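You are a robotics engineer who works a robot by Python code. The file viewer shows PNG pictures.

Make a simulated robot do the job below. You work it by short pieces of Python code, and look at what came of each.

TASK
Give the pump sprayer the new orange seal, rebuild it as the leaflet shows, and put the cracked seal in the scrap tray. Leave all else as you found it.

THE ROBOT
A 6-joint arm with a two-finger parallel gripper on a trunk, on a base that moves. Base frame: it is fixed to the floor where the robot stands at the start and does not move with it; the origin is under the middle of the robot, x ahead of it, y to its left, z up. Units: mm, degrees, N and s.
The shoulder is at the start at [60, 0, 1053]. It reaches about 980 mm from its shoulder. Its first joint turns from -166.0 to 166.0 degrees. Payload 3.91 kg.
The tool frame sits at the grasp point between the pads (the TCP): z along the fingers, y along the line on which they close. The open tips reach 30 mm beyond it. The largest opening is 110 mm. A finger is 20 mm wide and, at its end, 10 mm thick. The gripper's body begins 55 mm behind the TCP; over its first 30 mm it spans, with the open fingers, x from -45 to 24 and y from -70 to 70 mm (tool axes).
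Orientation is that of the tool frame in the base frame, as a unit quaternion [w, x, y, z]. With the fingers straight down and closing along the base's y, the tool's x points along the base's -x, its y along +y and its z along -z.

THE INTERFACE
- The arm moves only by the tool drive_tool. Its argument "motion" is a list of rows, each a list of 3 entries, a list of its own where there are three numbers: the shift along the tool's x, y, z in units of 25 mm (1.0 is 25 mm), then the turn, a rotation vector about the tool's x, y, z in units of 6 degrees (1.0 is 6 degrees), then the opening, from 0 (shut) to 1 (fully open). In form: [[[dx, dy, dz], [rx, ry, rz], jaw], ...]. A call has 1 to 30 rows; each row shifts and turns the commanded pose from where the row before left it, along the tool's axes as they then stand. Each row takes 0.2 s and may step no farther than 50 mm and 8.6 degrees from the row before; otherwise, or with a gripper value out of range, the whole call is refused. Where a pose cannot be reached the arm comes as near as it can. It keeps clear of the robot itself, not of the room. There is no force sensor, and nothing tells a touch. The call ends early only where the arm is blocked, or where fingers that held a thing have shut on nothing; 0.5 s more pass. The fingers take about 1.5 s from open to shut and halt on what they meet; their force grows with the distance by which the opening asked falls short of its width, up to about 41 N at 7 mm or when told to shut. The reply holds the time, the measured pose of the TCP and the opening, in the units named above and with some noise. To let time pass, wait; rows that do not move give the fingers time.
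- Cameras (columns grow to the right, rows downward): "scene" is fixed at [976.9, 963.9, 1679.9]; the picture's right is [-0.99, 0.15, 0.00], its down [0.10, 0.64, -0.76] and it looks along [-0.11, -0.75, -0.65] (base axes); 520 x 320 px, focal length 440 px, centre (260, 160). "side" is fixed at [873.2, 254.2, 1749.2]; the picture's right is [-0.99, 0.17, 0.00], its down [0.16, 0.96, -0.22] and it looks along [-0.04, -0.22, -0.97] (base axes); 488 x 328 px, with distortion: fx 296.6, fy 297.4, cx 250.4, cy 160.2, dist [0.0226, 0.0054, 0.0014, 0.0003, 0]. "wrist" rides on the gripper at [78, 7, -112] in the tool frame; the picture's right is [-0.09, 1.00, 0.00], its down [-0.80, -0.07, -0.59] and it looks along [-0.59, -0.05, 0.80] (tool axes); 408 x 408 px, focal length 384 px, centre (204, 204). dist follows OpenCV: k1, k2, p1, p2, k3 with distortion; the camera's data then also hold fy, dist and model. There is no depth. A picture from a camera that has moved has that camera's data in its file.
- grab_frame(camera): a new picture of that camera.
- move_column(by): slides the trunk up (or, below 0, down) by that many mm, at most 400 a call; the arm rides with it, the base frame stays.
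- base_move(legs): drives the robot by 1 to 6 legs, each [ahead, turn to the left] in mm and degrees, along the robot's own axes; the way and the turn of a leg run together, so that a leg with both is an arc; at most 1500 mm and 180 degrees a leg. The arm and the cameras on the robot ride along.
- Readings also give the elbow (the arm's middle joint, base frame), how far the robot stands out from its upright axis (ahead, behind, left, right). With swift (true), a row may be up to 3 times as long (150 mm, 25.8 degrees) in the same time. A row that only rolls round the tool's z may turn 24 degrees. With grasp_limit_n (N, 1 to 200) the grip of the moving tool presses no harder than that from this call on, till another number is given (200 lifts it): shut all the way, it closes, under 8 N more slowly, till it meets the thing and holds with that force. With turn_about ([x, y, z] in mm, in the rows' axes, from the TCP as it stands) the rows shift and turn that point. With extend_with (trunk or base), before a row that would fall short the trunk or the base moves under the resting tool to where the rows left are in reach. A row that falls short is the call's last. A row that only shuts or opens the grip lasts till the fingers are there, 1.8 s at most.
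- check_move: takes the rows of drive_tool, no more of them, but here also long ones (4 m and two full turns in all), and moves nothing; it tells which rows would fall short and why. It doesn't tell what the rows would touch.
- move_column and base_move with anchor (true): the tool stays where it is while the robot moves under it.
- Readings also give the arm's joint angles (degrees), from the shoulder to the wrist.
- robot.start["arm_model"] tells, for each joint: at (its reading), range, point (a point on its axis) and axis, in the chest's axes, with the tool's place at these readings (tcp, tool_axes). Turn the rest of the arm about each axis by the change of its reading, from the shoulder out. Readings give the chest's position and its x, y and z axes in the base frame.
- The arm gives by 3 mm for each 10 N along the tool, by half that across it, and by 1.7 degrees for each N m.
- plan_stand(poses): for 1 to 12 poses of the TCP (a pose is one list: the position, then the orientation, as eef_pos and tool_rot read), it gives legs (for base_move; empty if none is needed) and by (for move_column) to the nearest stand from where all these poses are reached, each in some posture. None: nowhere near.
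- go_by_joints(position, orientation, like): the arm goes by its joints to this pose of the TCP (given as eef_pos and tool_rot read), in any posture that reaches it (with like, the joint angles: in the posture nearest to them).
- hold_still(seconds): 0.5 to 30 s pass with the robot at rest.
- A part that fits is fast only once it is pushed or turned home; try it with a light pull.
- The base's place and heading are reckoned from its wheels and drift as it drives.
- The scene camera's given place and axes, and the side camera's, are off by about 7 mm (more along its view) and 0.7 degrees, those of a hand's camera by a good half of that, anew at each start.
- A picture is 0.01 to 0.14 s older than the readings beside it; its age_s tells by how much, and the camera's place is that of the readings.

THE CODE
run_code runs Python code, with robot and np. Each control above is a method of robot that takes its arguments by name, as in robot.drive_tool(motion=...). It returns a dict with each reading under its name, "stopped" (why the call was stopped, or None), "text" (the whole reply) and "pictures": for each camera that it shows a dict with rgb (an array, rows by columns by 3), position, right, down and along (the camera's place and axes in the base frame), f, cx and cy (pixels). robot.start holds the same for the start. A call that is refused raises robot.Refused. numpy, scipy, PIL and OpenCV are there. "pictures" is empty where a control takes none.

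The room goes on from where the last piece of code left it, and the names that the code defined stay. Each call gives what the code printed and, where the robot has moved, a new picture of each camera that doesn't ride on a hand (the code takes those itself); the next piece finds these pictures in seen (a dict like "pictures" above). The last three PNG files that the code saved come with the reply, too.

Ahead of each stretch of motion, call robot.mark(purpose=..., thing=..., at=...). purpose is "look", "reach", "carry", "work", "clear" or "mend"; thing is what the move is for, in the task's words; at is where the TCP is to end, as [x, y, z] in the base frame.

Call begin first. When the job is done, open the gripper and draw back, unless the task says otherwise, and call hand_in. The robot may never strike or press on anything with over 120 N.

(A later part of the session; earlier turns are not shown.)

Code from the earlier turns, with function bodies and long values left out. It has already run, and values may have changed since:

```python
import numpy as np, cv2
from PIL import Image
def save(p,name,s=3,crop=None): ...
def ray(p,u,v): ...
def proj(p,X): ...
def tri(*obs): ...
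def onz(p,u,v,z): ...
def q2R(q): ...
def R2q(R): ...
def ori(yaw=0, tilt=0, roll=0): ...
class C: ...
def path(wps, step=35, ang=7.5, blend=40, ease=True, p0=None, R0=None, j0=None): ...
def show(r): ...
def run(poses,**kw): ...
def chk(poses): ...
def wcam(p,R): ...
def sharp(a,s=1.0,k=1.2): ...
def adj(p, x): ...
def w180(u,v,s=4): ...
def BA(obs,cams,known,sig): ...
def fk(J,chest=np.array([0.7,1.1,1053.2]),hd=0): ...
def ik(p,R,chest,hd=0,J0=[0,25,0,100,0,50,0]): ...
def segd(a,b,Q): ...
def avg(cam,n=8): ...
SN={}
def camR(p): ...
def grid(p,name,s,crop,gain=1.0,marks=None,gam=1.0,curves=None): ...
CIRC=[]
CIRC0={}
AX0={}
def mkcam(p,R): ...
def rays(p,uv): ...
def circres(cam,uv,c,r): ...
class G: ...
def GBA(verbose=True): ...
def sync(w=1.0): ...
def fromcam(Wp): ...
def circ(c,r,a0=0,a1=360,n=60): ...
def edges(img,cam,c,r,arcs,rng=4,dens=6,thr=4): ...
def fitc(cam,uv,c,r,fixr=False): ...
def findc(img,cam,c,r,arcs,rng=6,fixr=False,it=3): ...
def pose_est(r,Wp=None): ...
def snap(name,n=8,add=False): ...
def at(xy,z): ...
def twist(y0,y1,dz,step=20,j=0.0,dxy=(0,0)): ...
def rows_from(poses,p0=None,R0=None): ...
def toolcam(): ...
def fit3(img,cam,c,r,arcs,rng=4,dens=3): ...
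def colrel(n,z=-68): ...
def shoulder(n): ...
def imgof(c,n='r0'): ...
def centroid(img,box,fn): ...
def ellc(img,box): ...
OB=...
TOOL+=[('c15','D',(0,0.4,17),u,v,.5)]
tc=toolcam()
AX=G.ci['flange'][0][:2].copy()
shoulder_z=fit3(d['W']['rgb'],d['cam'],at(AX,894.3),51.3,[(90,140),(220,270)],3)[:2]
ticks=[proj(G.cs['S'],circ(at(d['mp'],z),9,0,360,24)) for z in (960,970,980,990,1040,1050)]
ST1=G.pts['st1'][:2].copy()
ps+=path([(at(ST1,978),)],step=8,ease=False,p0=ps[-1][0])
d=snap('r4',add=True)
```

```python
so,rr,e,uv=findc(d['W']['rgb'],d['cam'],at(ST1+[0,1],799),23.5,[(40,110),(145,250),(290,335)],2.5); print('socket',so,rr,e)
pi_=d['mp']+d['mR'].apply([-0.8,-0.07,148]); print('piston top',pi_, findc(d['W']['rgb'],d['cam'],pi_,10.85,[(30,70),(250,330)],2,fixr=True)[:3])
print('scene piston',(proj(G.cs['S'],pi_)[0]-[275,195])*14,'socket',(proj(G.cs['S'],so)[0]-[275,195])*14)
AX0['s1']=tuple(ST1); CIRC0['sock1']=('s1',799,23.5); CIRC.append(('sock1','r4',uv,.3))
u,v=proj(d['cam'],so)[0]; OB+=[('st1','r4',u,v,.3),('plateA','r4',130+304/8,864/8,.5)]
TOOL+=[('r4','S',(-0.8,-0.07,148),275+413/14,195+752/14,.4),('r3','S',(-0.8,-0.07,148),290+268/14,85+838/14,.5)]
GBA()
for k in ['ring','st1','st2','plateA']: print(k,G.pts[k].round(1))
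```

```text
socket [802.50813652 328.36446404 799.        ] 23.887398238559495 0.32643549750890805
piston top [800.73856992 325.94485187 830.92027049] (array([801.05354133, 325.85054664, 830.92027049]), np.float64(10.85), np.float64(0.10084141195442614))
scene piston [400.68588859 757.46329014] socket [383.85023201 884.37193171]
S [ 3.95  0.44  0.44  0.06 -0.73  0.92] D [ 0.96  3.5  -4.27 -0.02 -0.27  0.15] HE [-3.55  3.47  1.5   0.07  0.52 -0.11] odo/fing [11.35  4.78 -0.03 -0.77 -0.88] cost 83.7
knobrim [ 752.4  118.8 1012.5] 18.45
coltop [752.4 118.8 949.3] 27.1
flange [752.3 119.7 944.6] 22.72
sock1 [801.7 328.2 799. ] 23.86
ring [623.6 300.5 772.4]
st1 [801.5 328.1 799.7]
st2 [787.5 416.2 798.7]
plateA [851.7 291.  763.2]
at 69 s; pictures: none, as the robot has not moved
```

```python
tc=toolcam(); ST1=np.array([801.9,328.3]); ST2=G.pts['st2'][:2]+[0.5,0.3]
r=run(path([(C.p+[1.4,2.3,-15],)],step=6,ease=False))
d=snap('r5')
print('piston bottom',d['mp']+d['mR'].apply([-0.8,-0.07,160]))
print(findc(d['W']['rgb'],d['cam'],at(ST1,799),23.86,[(40,110),(145,250),(290,335)],2.5,fixr=True)[:3])
grid(d['W'],'w.png',6,(130,0,280,150),1.5);
```

```text
t 70.1 pos [803.0, 328.1, 963.3] err [ 1.1 -1.3  0.3] rot err(base) [0.11 0.23 0.11] w 6.9 J [-35.3, 33.1, 0.0, 95.1, 0.3, 51.8, 35.0] stopped None
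est [802.71 328.54 963.14] err [ 0.86 -0.82  0.14] [0.15 0.21 0.08]
piston bottom [802.92215203 328.87999089 803.13745358]
(array([802.71404681, 328.83354325, 799.        ]), np.float64(23.86), np.float64(0.38428519038595355))
at 70 s; pictures: scene, side, w.png
```

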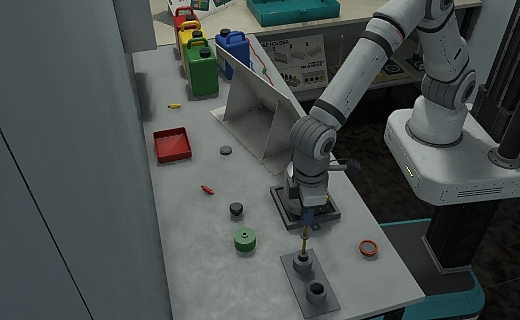

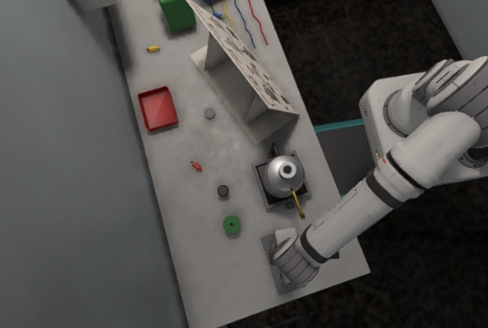

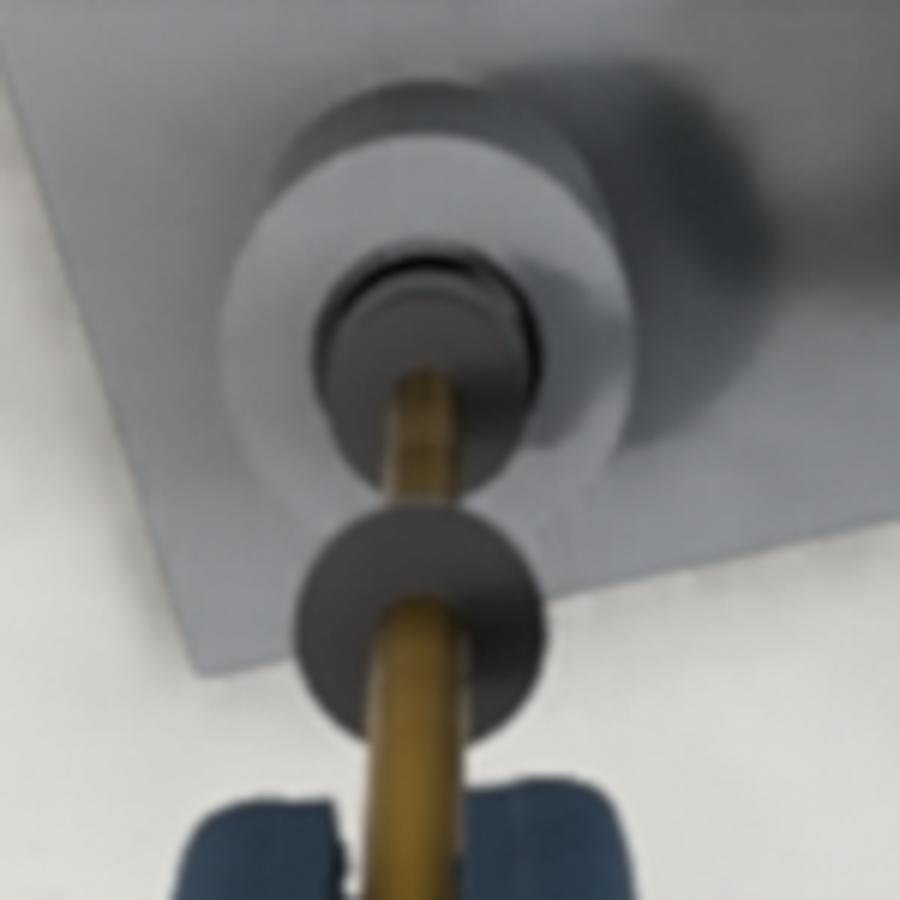

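```python
def descend(steps,rate=5,thr=1.8,dxy=(0,0)):
    e0=pose_est(C.last)[0][2]-C.p[2]
    for i,s in enumerate(steps):
        run(path([(C.p+[dxy[0]*(i==0),dxy[1]*(i==0),-s],)],step=rate,ease=False))
        Wp=robot.grab_frame(camera='wrist')['pictures']['wrist']
        p,R=pose_est(C.last,Wp); print('   z',p.round(2),'give',round(p[2]-C.p[2]-e0,2))
        if p[2]-C.p[2]-e0>thr or C.last['stopped']: return True
    return False
descend([28,13.5],dxy=(-0.4,-0.2))
d=snap('r6')
grid(d['W'],'w.png',4,(100,0,310,260),1.5);
```

```text
t 71.7 pos [803.8, 327.9, 935.1] err [ 2.3 -1.3  0.1] rot err(base) [0.11 0.23 0.11] w 6.9 J [-35.3, 35.4, 0.0, 96.0, 0.4, 48.8, 35.0] stopped None
   z [802.77 329.12 935.77] give 0.18
t 72.5 pos [802.0, 328.9, 926.2] err [ 0.5 -0.3  4.7] rot err(base) [0.11 0.23 0.  ] w 6.9 J [-35.3, 36.3, 0.0, 96.3, 0.3, 47.6, 35.1] stopped None
   z [802.12 328.85 925.69] give 3.61
est [802.12 328.85 925.69] err [ 0.66 -0.3   4.19] [ 0.08  0.28 -0.01]
at 73 s; pictures: scene, side, w.png
```

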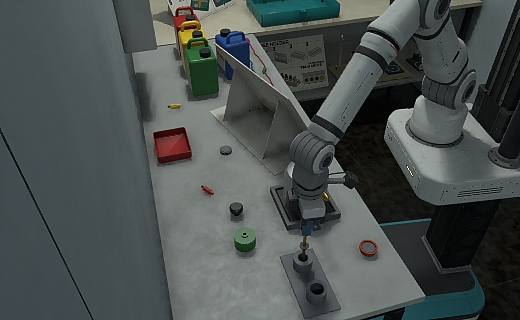

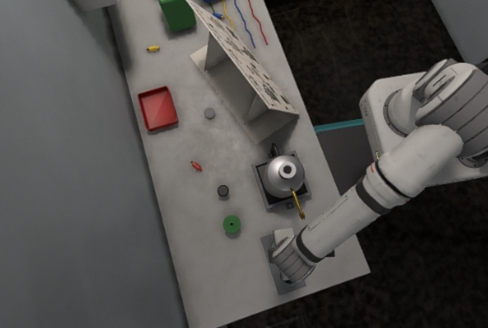

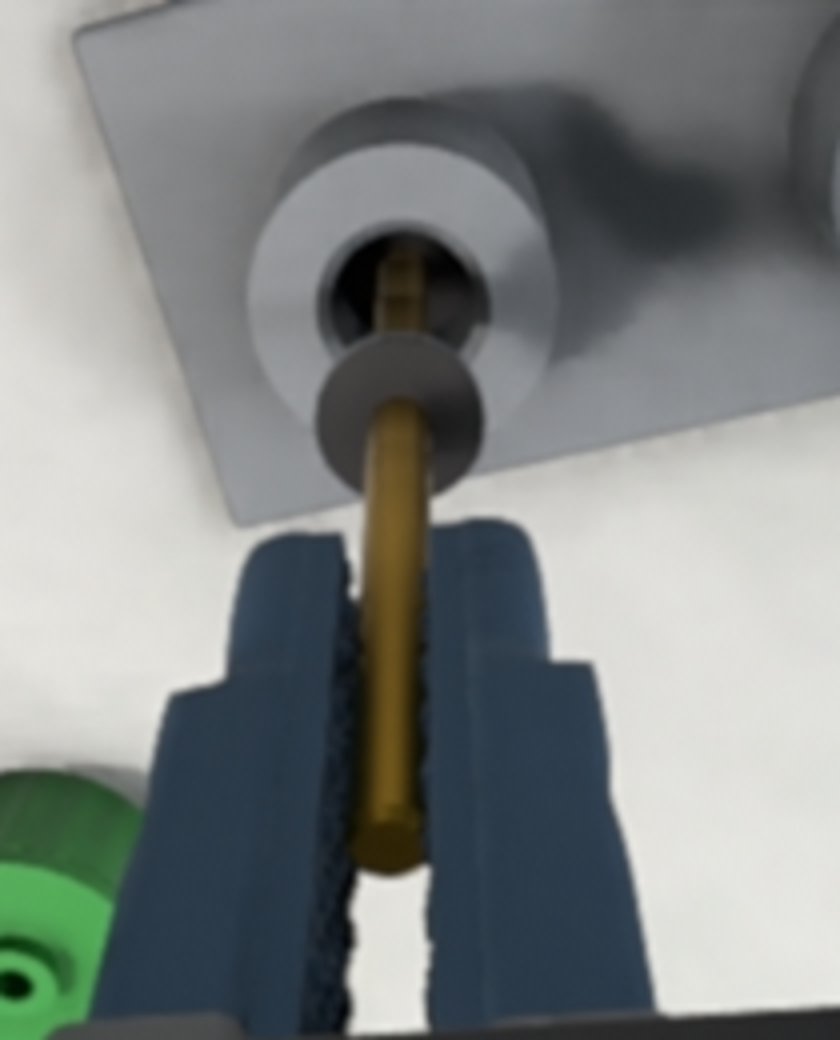

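```python
robot.mark(purpose='clear',thing='pump rod',at=list(at(ST1,926)))
p=C.p+[0.3,0,3]
r=run([(p,C.R,0.0),(p,C.R,0.3)])
d=snap('r7',add=True)
grid(d['W'],'w0.png',3,(100,0,310,260),1.5)
# profile of flange / seal / neck from picture r1
dd=SN['r1']; cam=mkcam(dd['mp']+dd['mR'].apply(G.he[0]),dd['mR']*G.he[1])
cc,rr,e,uv=findc(dd['W']['rgb'],cam,at(AX,944.6),22.7,[(150,210),(105,125),(235,255)],2,fixr=True); print(cc,e)
cu=[proj(cam,circ(at(cc,z),22.7,90,270,50)) for z in (944.6,936.6,931.6)]
grid(dd['W'],'w.png',12,(140,55,260,135),1.5,curves=cu)
cu=[proj(G.cs['S'],circ(at(AX,z),22.7,0,160,30)) for z in (944.6,936.6,931.6)]
grid(SN['r3']['S'],'s.png',30,(294,145,322,177),1.5,curves=cu);
```

```text
t 73.4 pos [802.9, 328.3, 924.9] err [ 1.1 -0.9  0.4] rot err(base) [0.11 0.23 0.  ] w 32.9 J [-35.3, 36.3, 0.0, 96.5, 0.4, 47.4, 35.0] stopped None
est [801.99 328.53 924.29] err [ 0.24 -0.62 -0.21] [0.12 0.31 0.02]
[752.6703038  119.63035814 944.6       ] 0.6921144103361371
at 73 s; pictures: scene, side, w0.png, w.png, s.png
```

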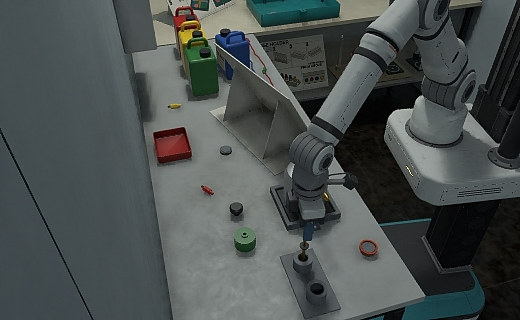

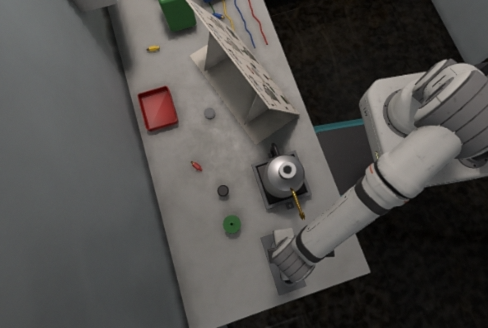

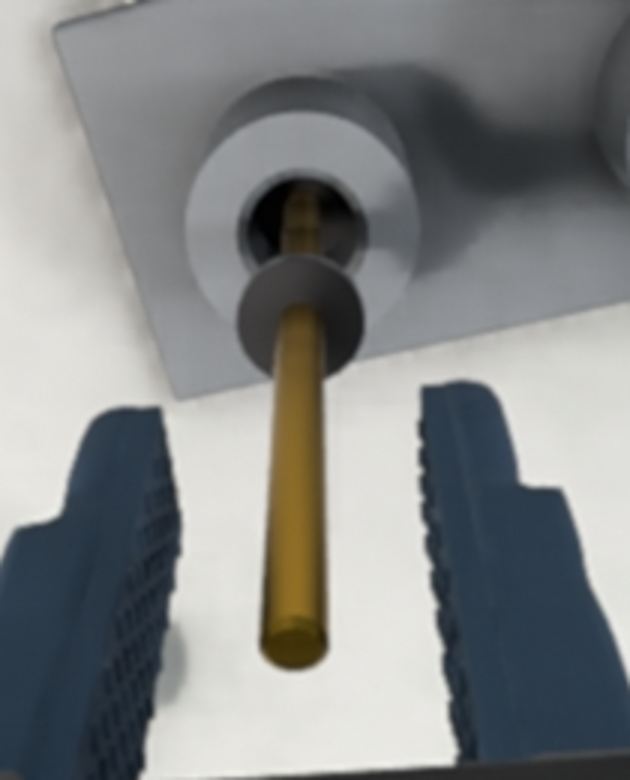

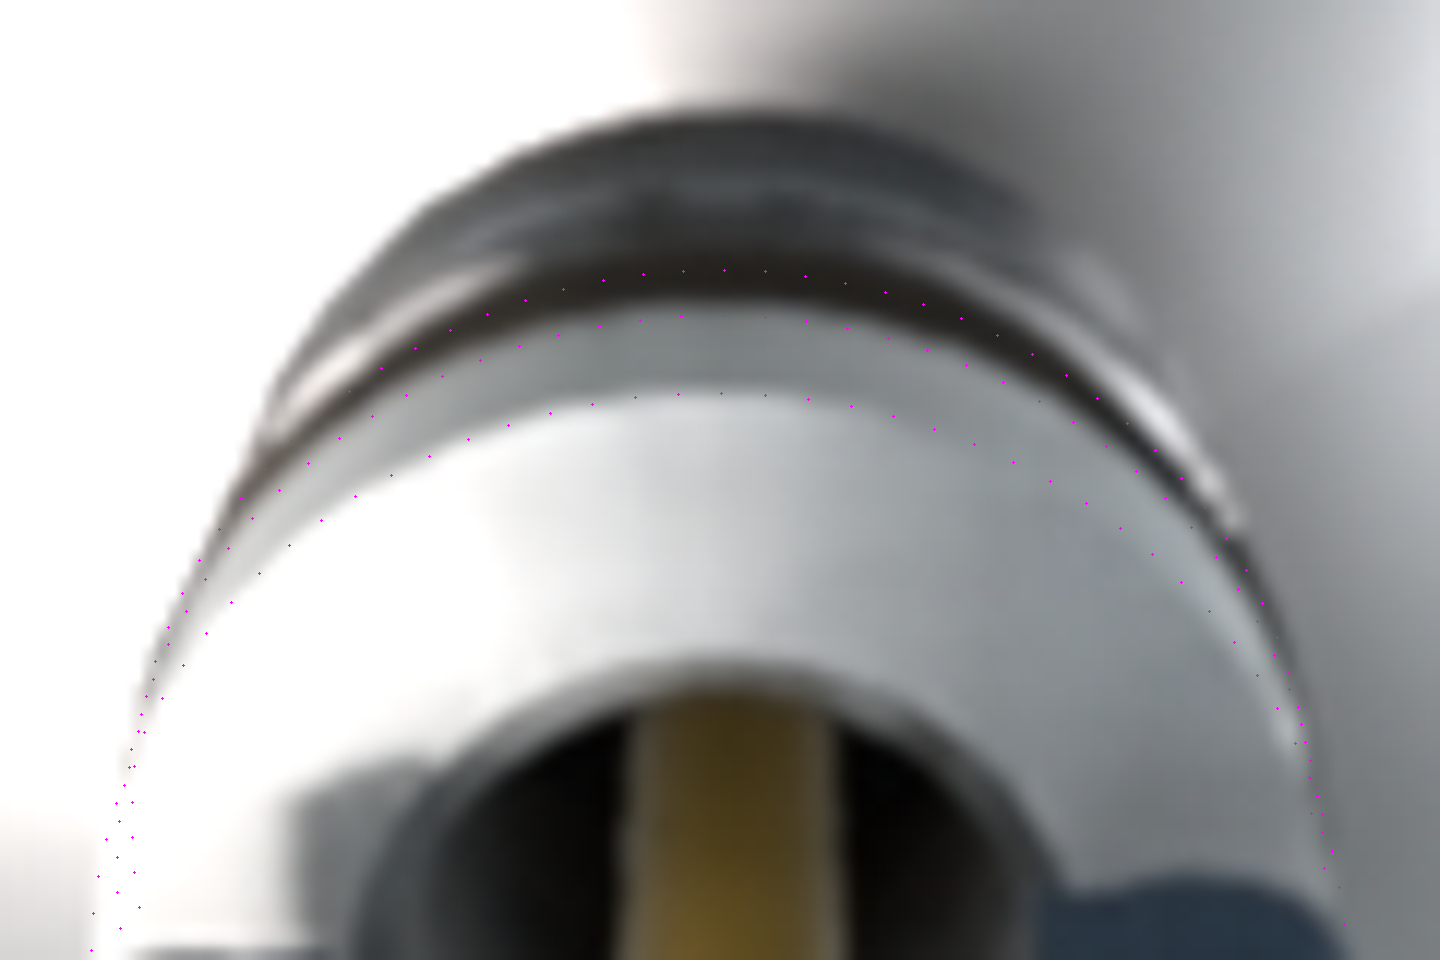

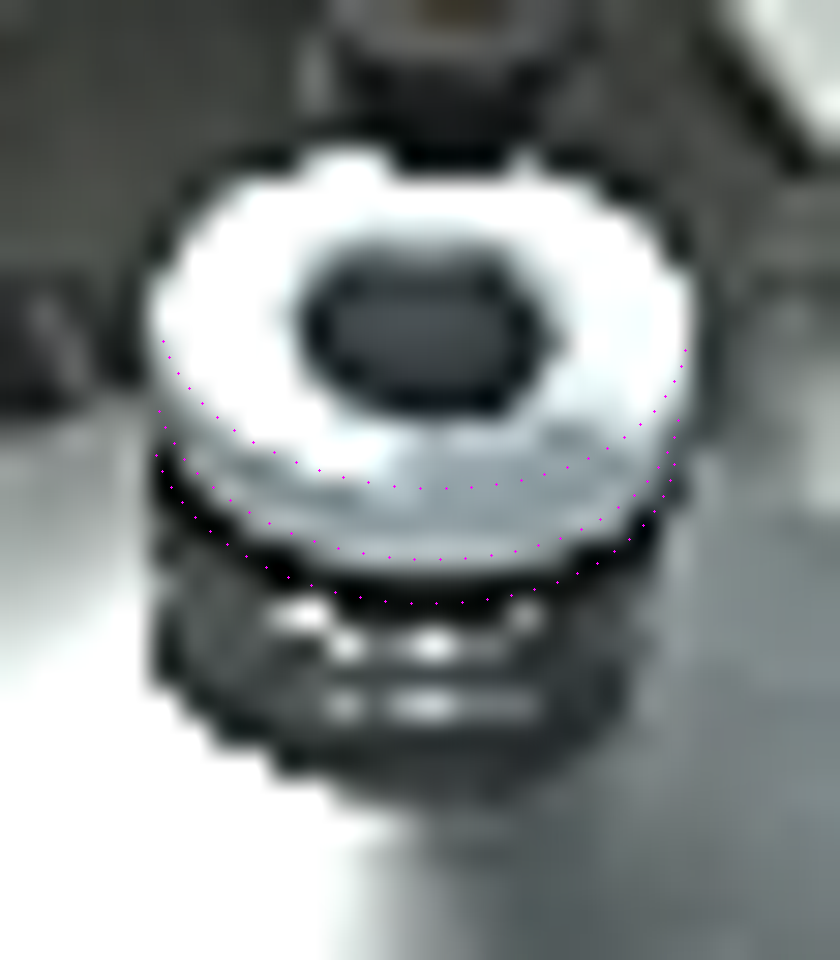

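```python
RODP=d['mp'].copy()
ps=path([(at(C.p,985),ori(0),0.3),(at(C.p,1015),ori(0),0.4),(at(AX+[-0.6,0],1015),ori(0),0.56),(at(AX+[-0.6,0],982),ori(0),0.56)],step=32,blend=30)
ps+=path([(at(AX+[-0.6,0],966.5),)],step=8,ease=False,p0=ps[-1][0],j0=0.56)
chk(ps)
robot.mark(purpose='reach',thing='pump barrel',at=list(at(AX,966.5)))
r=run(ps)
d=snap('b0',add=True)
print(fit3(d['W']['rgb'],tc,[0,0,-22],22.7,[(-70,70),(150,210)],3)[:2])
grid(d['W'],'w.png',4,(60,0,350,260),1.1);
grid(d['S'],'s.png',6,(260,110,390,320),1.4);
```

```text
14 every row is in reach
t 76.6 pos [752.3, 119.0, 965.5] err [ 0.6 -0.7 -1. ] rot err(base) [ 0.11 -0.11  0.  ] w 61.9 J [-15.9, 17.1, 0.0, 121.6, 0.2, 41.2, 15.7] stopped None
est [752.   119.29 965.79] err [ 0.34 -0.4  -0.71] [ 0.16 -0.05  0.03]
(array([  0.43496951,   0.56962565, -23.08398862]), np.float64(0.10091618029657348))
at 77 s; pictures: scene, side, w.png, s.png
```

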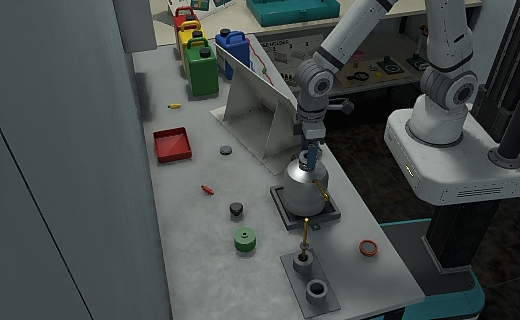

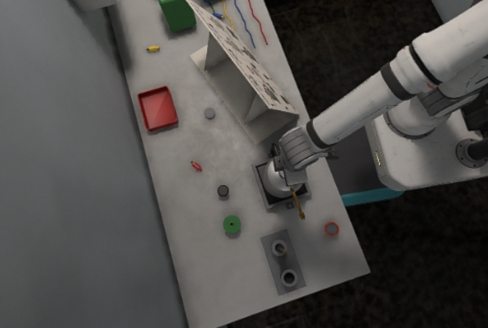

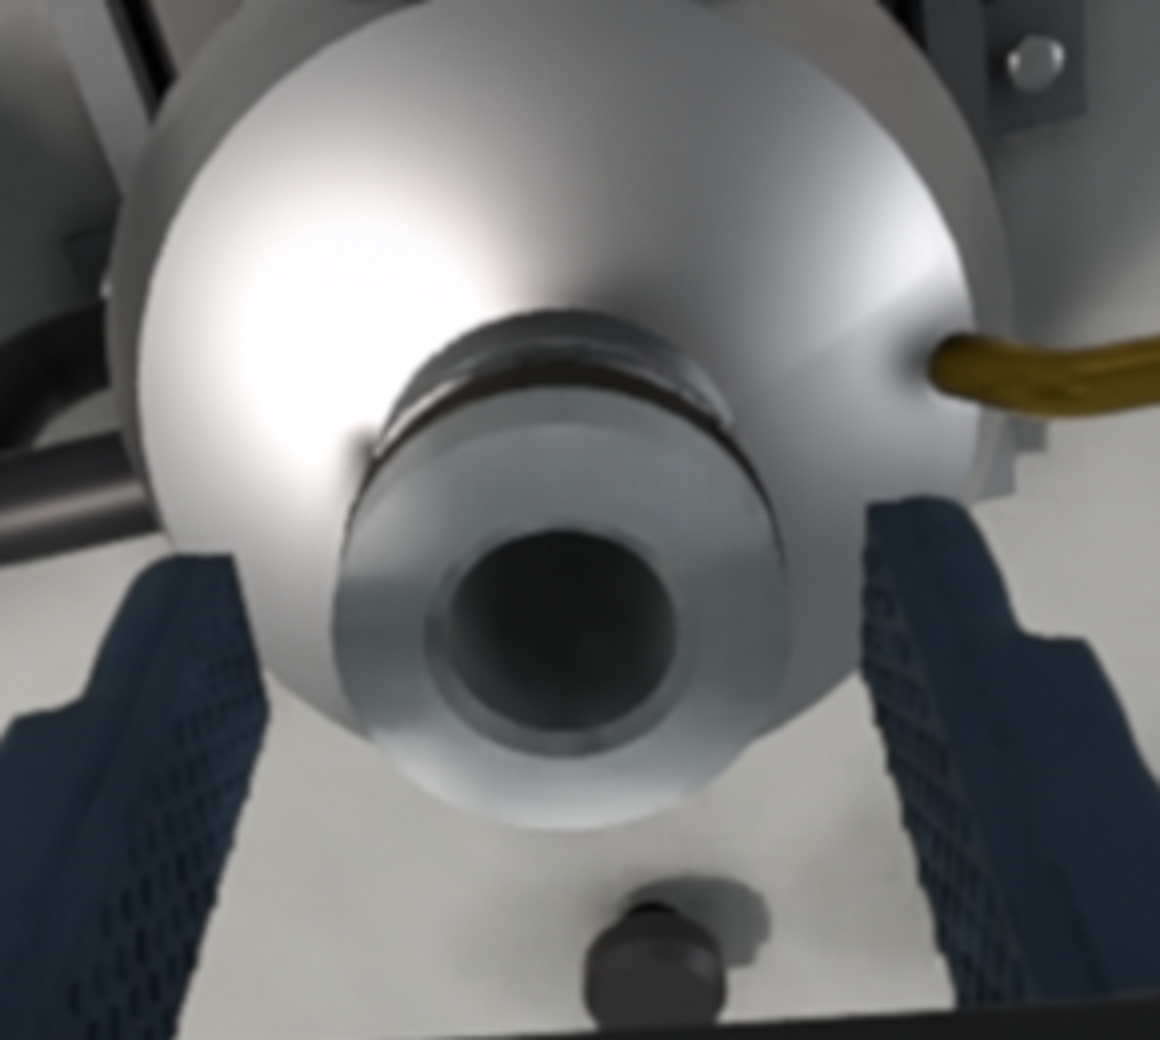

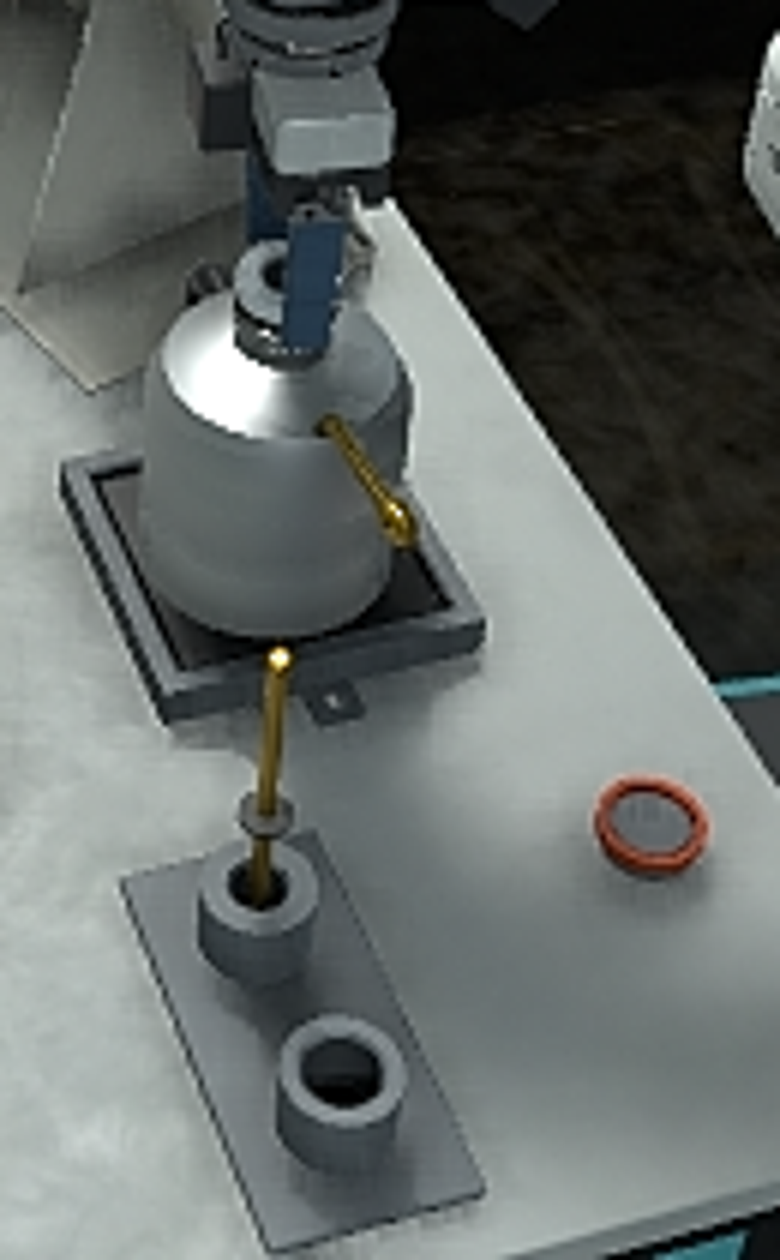

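```python
robot.mark(purpose='work',thing='pump barrel',at=[752,120,1105])
ps=[(C.p,C.R,0.0)]+path([(C.p+[0.2,0.3,18],C.R,0.0)],step=4,ease=False,j0=0.0)
r=run(ps)
d=snap('b1')
print(fit3(d['W']['rgb'],tc,[0,0,-22.5],22.7,[(-55,55),(150,210)],3)[:2])
grid(d['W'],'w.png',4,(60,0,350,260),1.1);
Image.fromarray(np.hstack([grid(d['S'],None,7,(260,100,360,240),1.4),grid(128+3*(d['S']['rgb']-SN['r3']['S']['rgb']),None,7,(260,100,360,240))])).save('s.png')
```

```text
t 78.9 pos [750.4, 119.8, 984.6] err [-1.5 -0.2  0.1] rot err(base) [ 0.11 -0.11  0.  ] w 44.1 J [-16.0, 15.2, 0.0, 120.7, 0.2, 44.0, 15.8] stopped None
est [751.24 120.12 984.6 ] err [-0.62  0.13  0.1 ] [ 0.19 -0.08  0.05]
(array([  0.31535188,  -0.2502829 , -23.36500455]), np.float64(0.09847772423650678))
at 79 s; pictures: scene, side, w.png, s.png
```

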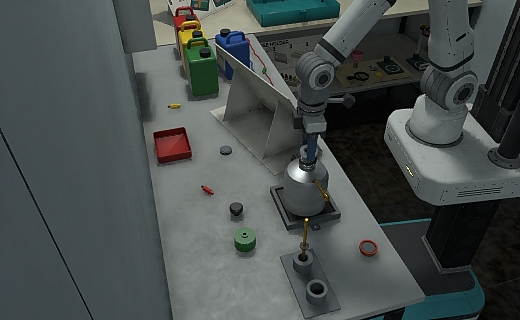

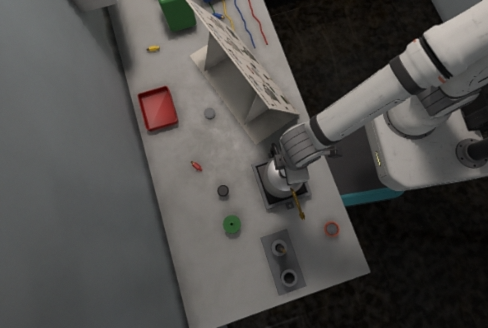

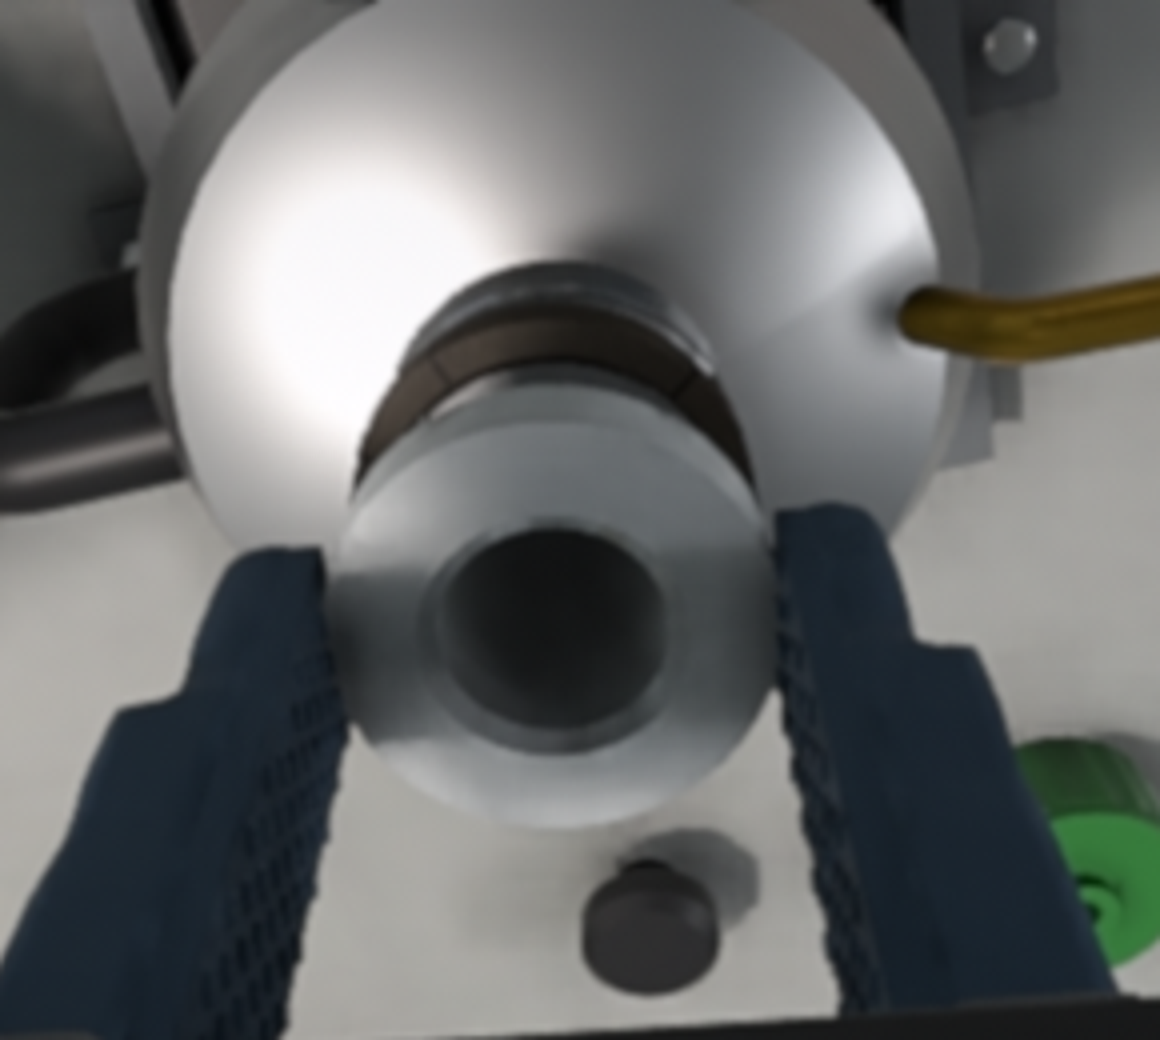

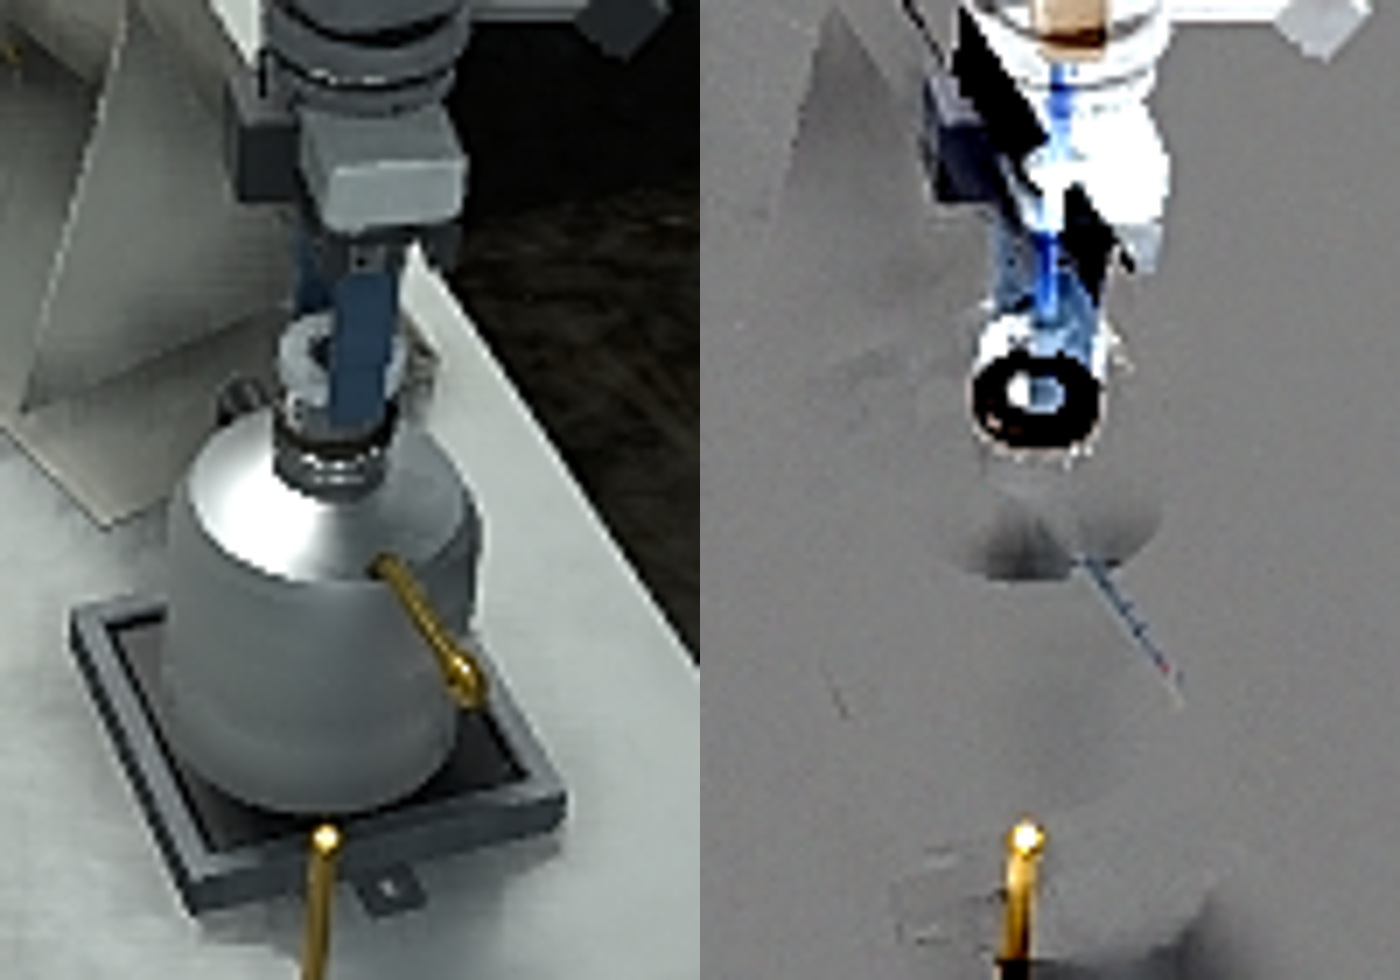

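```python
r=run(path([(at(C.p,1108),)],step=20))
d=snap('b2',add=True)
grid(d['W'],'w.png',5,(100,0,310,220),1.2);
ticks=[proj(G.cs['S'],circ(at(d['mp'],z),14.5,0,180,24)) for z in (955,965,975)]
Image.fromarray(np.hstack([grid(d['S'],None,14,(290,85,340,180),1.5),grid(d['S'],None,14,(290,85,340,180),1.5,curves=ticks)])).save('s.png')
```

```text
t 80.8 pos [751.4, 116.9, 1106.8] err [-0.5 -3.1 -1.2] rot err(base) [ 0.11 -0.11  0.  ] w 44.1 J [-15.7, 5.9, 0.0, 111.3, 0.2, 62.6, 15.6] stopped None
est [ 751.5   117.83 1106.12] err [-0.36 -2.16 -1.88] [ 0.2  -0.12  0.04]
at 81 s; pictures: scene, side, w.png, s.png
```

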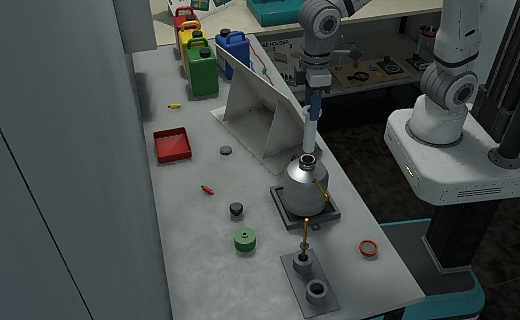

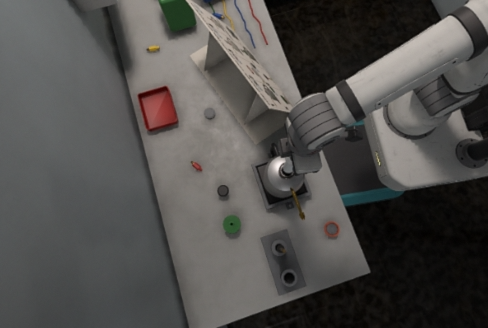

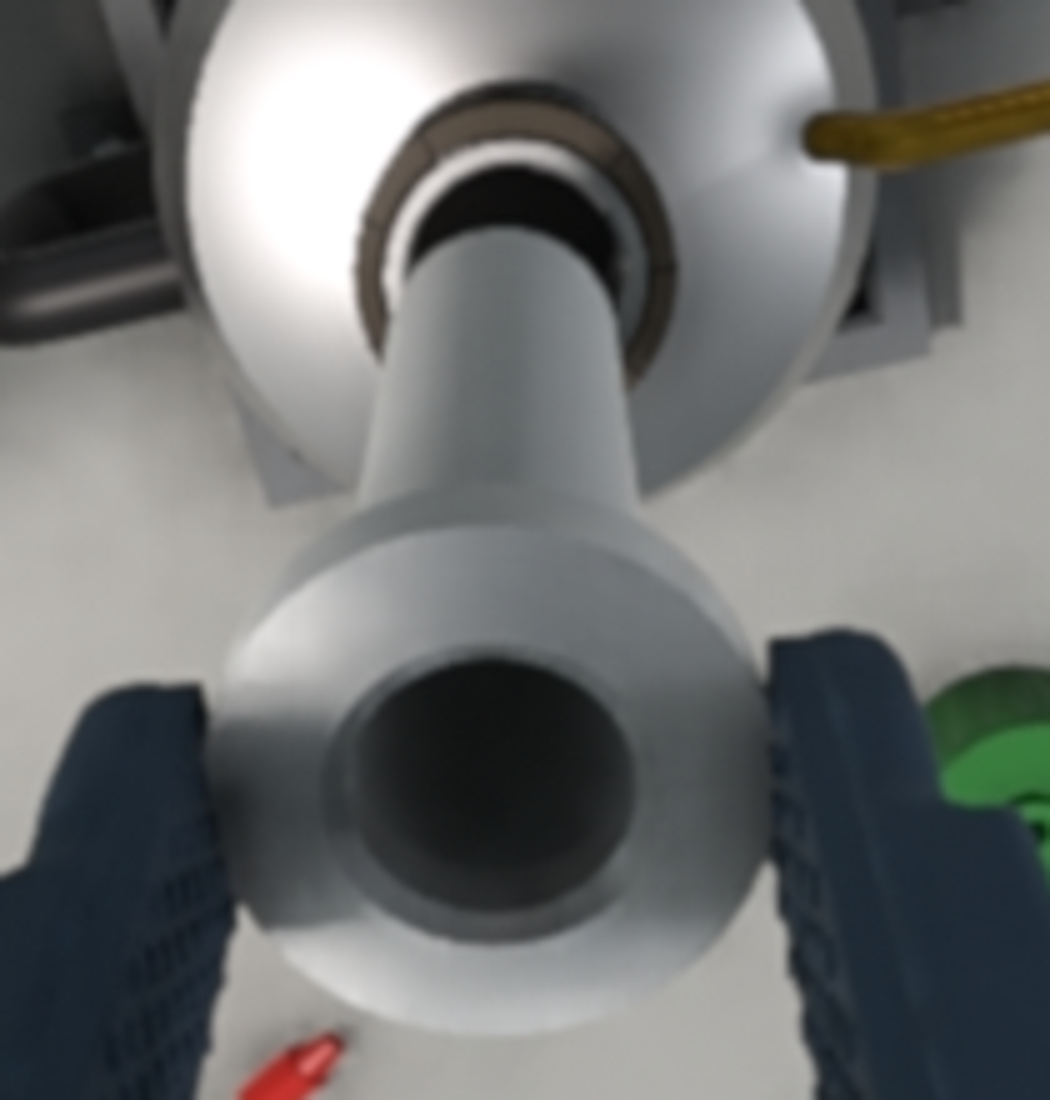

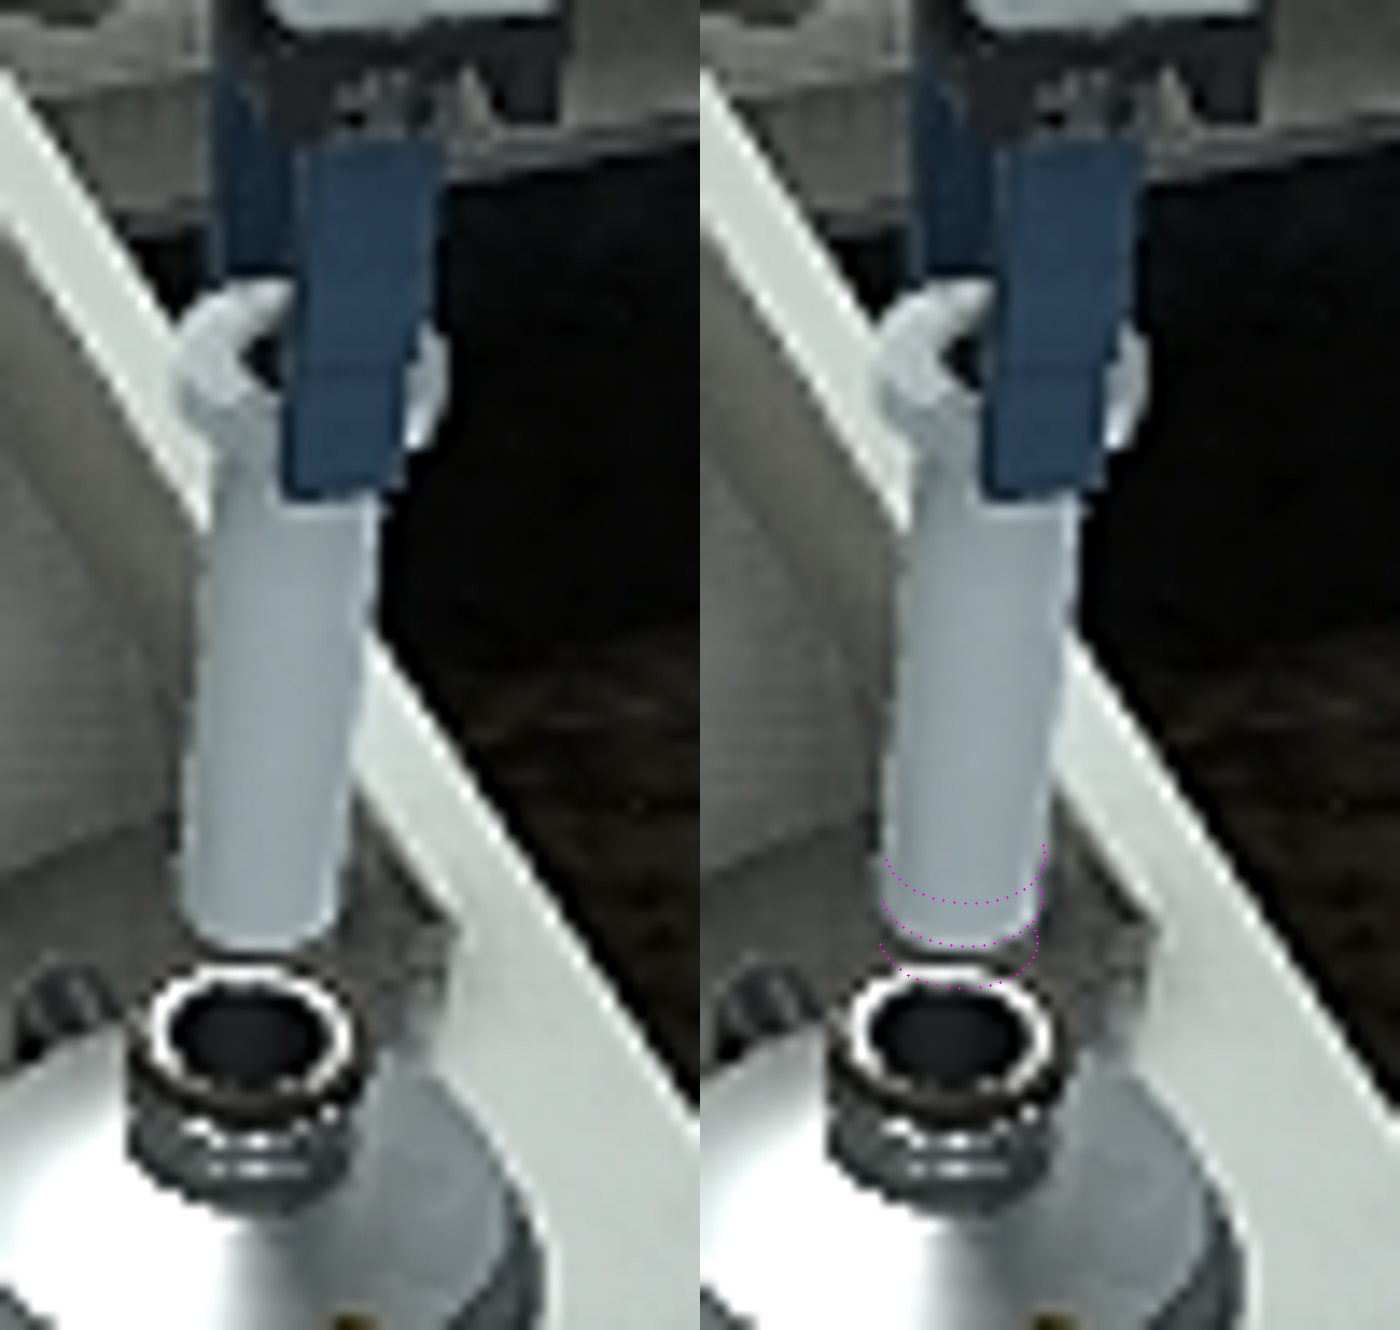

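```python
print('barrel foot',findc(d['W']['rgb'],tc,[0,0,-141],14.3,[(110,250)],3)[:3])
print('seal',findc(d['W']['rgb'],d['cam'],at(AX,934.7),22.7,[(50,100),(250,300)],3)[:3])
ps=path([(at(ST2+[-0.3,0.8],1112),ori(0)),(at(ST2+[-0.3,0.8],962),)],step=34,blend=55)
ps+=path([(at(ST2+[-0.3,0.8],948),)],step=8,ease=False,p0=ps[-1][0])
chk(ps)
robot.mark(purpose='carry',thing='pump barrel',at=list(at(ST2,906)))
r=run(ps)
d=snap('b3',add=True)
bf=findc(d['W']['rgb'],d['cam'],d['mp']+[0,0,-141],14.3,[(110,250)],3); print('foot',bf[:3])
so=findc(d['W']['rgb'],d['cam'],at(ST2,799),23.86,[(50,110),(145,250),(290,310)],3,fixr=True); print('socket',so[:3])
grid(d['W'],'w.png',8,(130,0,280,130),1.5,curves=[bf[3],so[3]]);
grid(d['S'],'s.png',14,(285,215,350,315),1.5);
```

```text
barrel foot (array([   0.73913236,   -0.71163459, -141.        ]), np.float64(15.396786263961182), np.float64(0.6676929489376349))
seal (array([752.13708715, 119.59795407, 934.7       ]), np.float64(22.74356345339203), np.float64(0.1306769963747245))
16 every row is in reach
t 84.3 pos [787.8, 416.9, 948.5] err [ 0.1 -0.4  0.5] rot err(base) [ 0.11 -0.11  0.  ] w 44.1 J [-43.0, 39.6, 0.0, 85.8, 0.1, 54.5, 42.9] stopped None
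est [787.   416.7  948.47] err [-0.74 -0.62  0.47] [ 0.13 -0.06  0.  ]
foot (array([787.50724138, 416.60170095, 807.4720081 ]), np.float64(14.92045250029798), np.float64(0.08061330998679475))
socket (array([788.75125907, 417.24038635, 799.        ]), np.float64(23.86), np.float64(0.25265622208604155))
at 84 s; pictures: scene, side, w.png, s.png
```

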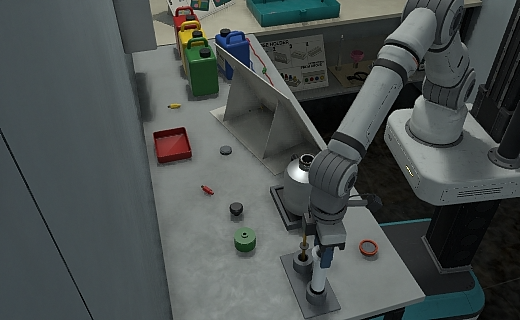

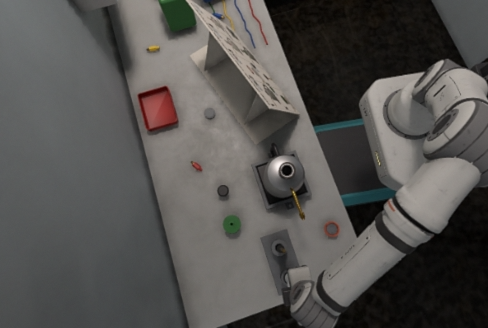

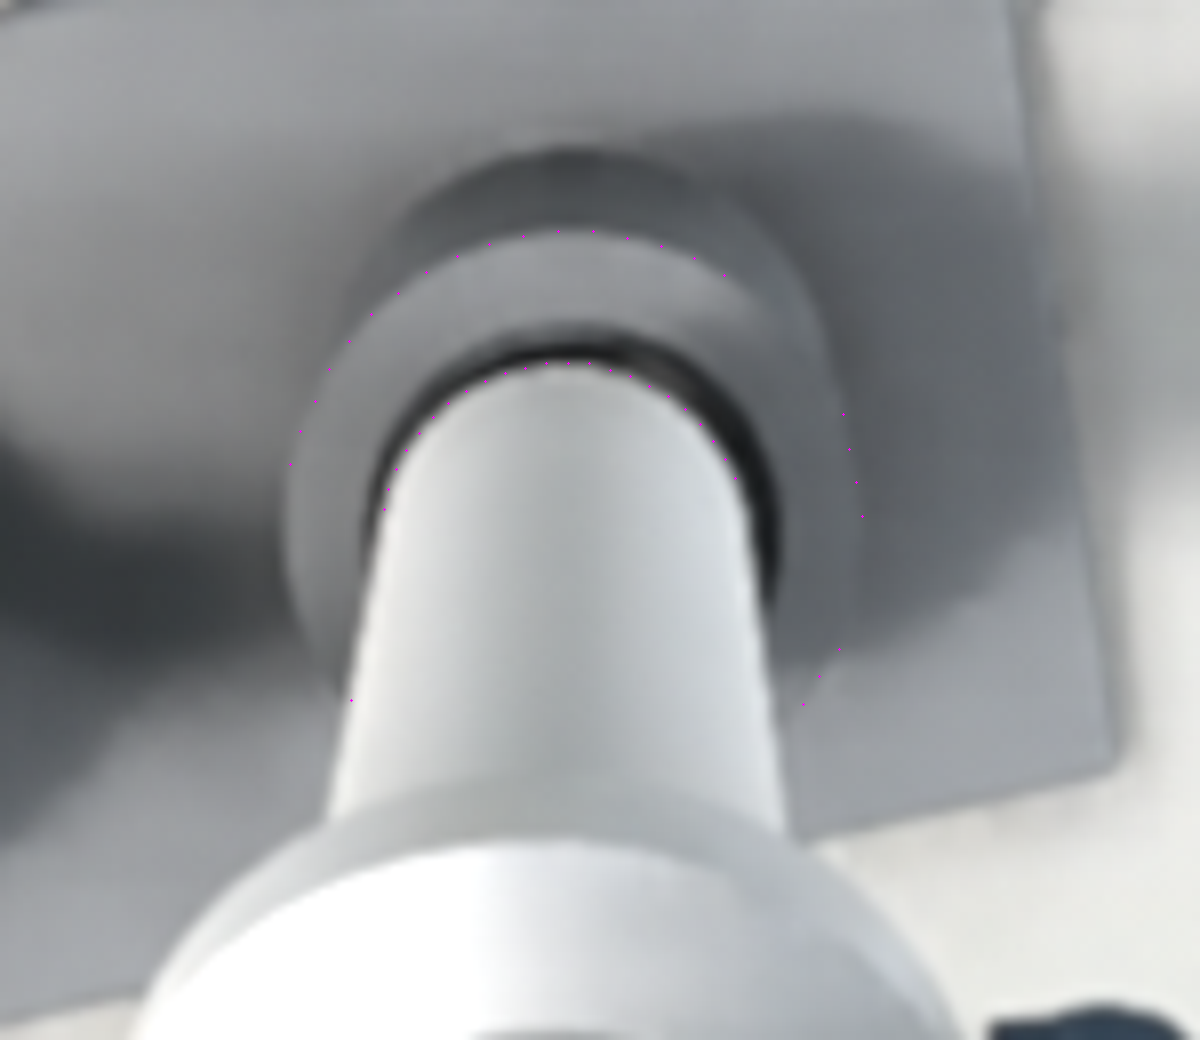

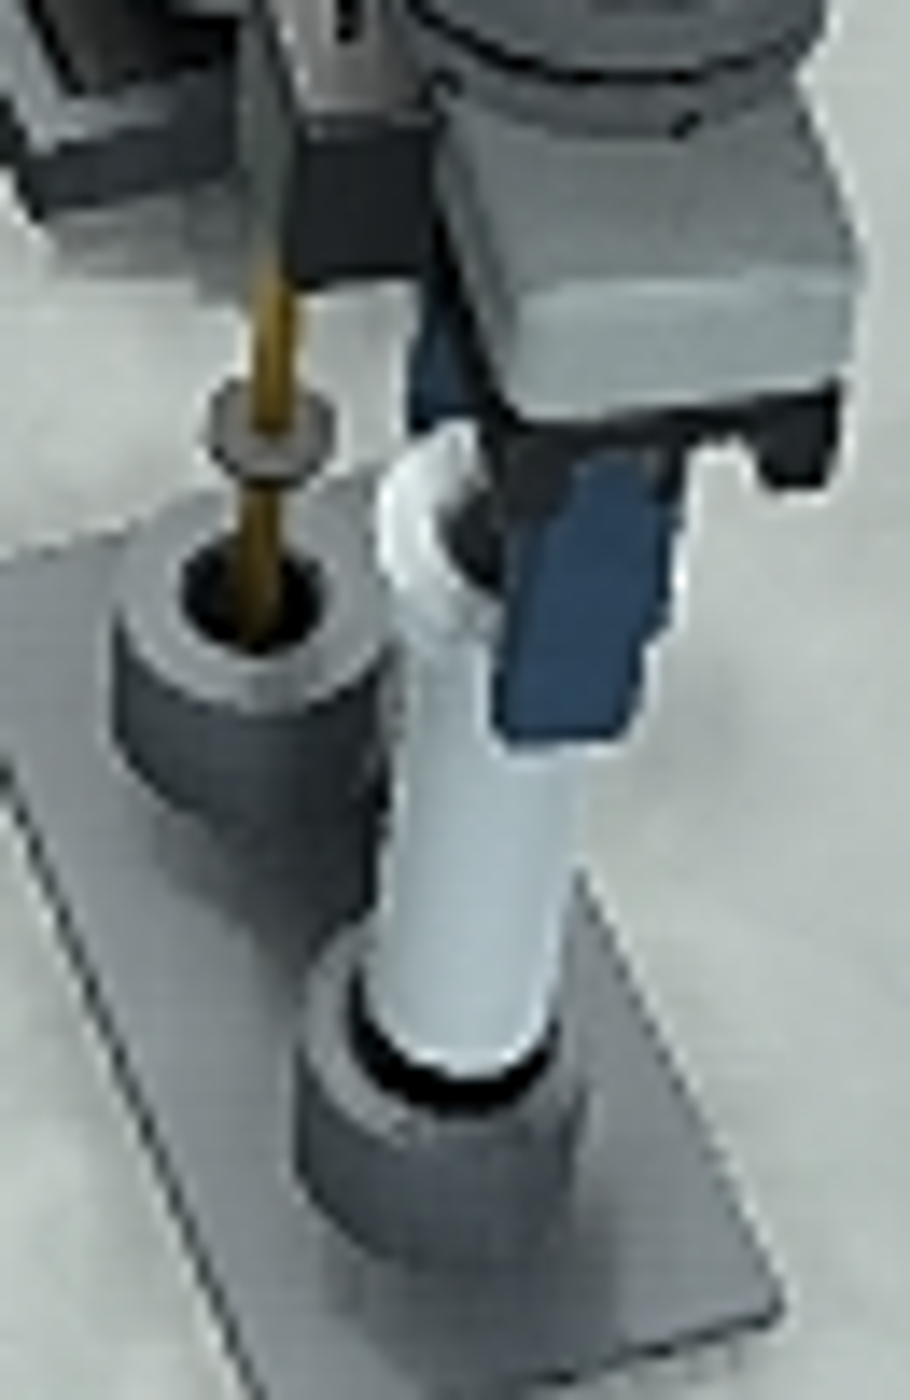

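```python
ps=[(C.p+[1.0,0.6,-3],C.R,0.0)]
ps+=path([(C.p+[1.0,0.6,-39],)],step=6,ease=False,p0=ps[-1][0])
r=run(ps)
d=snap('b4')
if d['mp'][2]-C.p[2]<2: descend([3,3],thr=1.3); d=snap('b4')
print(fit3(d['W']['rgb'],tc,[0,0,-22.5],22.7,[(-55,55),(150,210)],3)[:2])
grid(d['W'],'w.png',3,(60,0,350,260),1.1);
```

```text
t 85.9 pos [787.7, 419.1, 911.4] err [-1.   1.2  2.4] rot err(base) [ 0.11 -0.23  0.  ] w 44.1 J [-43.1, 42.7, 0.0, 86.6, -0.1, 50.4, 43.1] stopped None
est [787.53 418.63 911.15] err [-1.21  0.7   2.15] [ 0.14 -0.21  0.03]
(array([ -0.04663476,  -0.23895205, -22.76925848]), np.float64(0.08801285040841114))
at 86 s; pictures: scene, side, w.png
```

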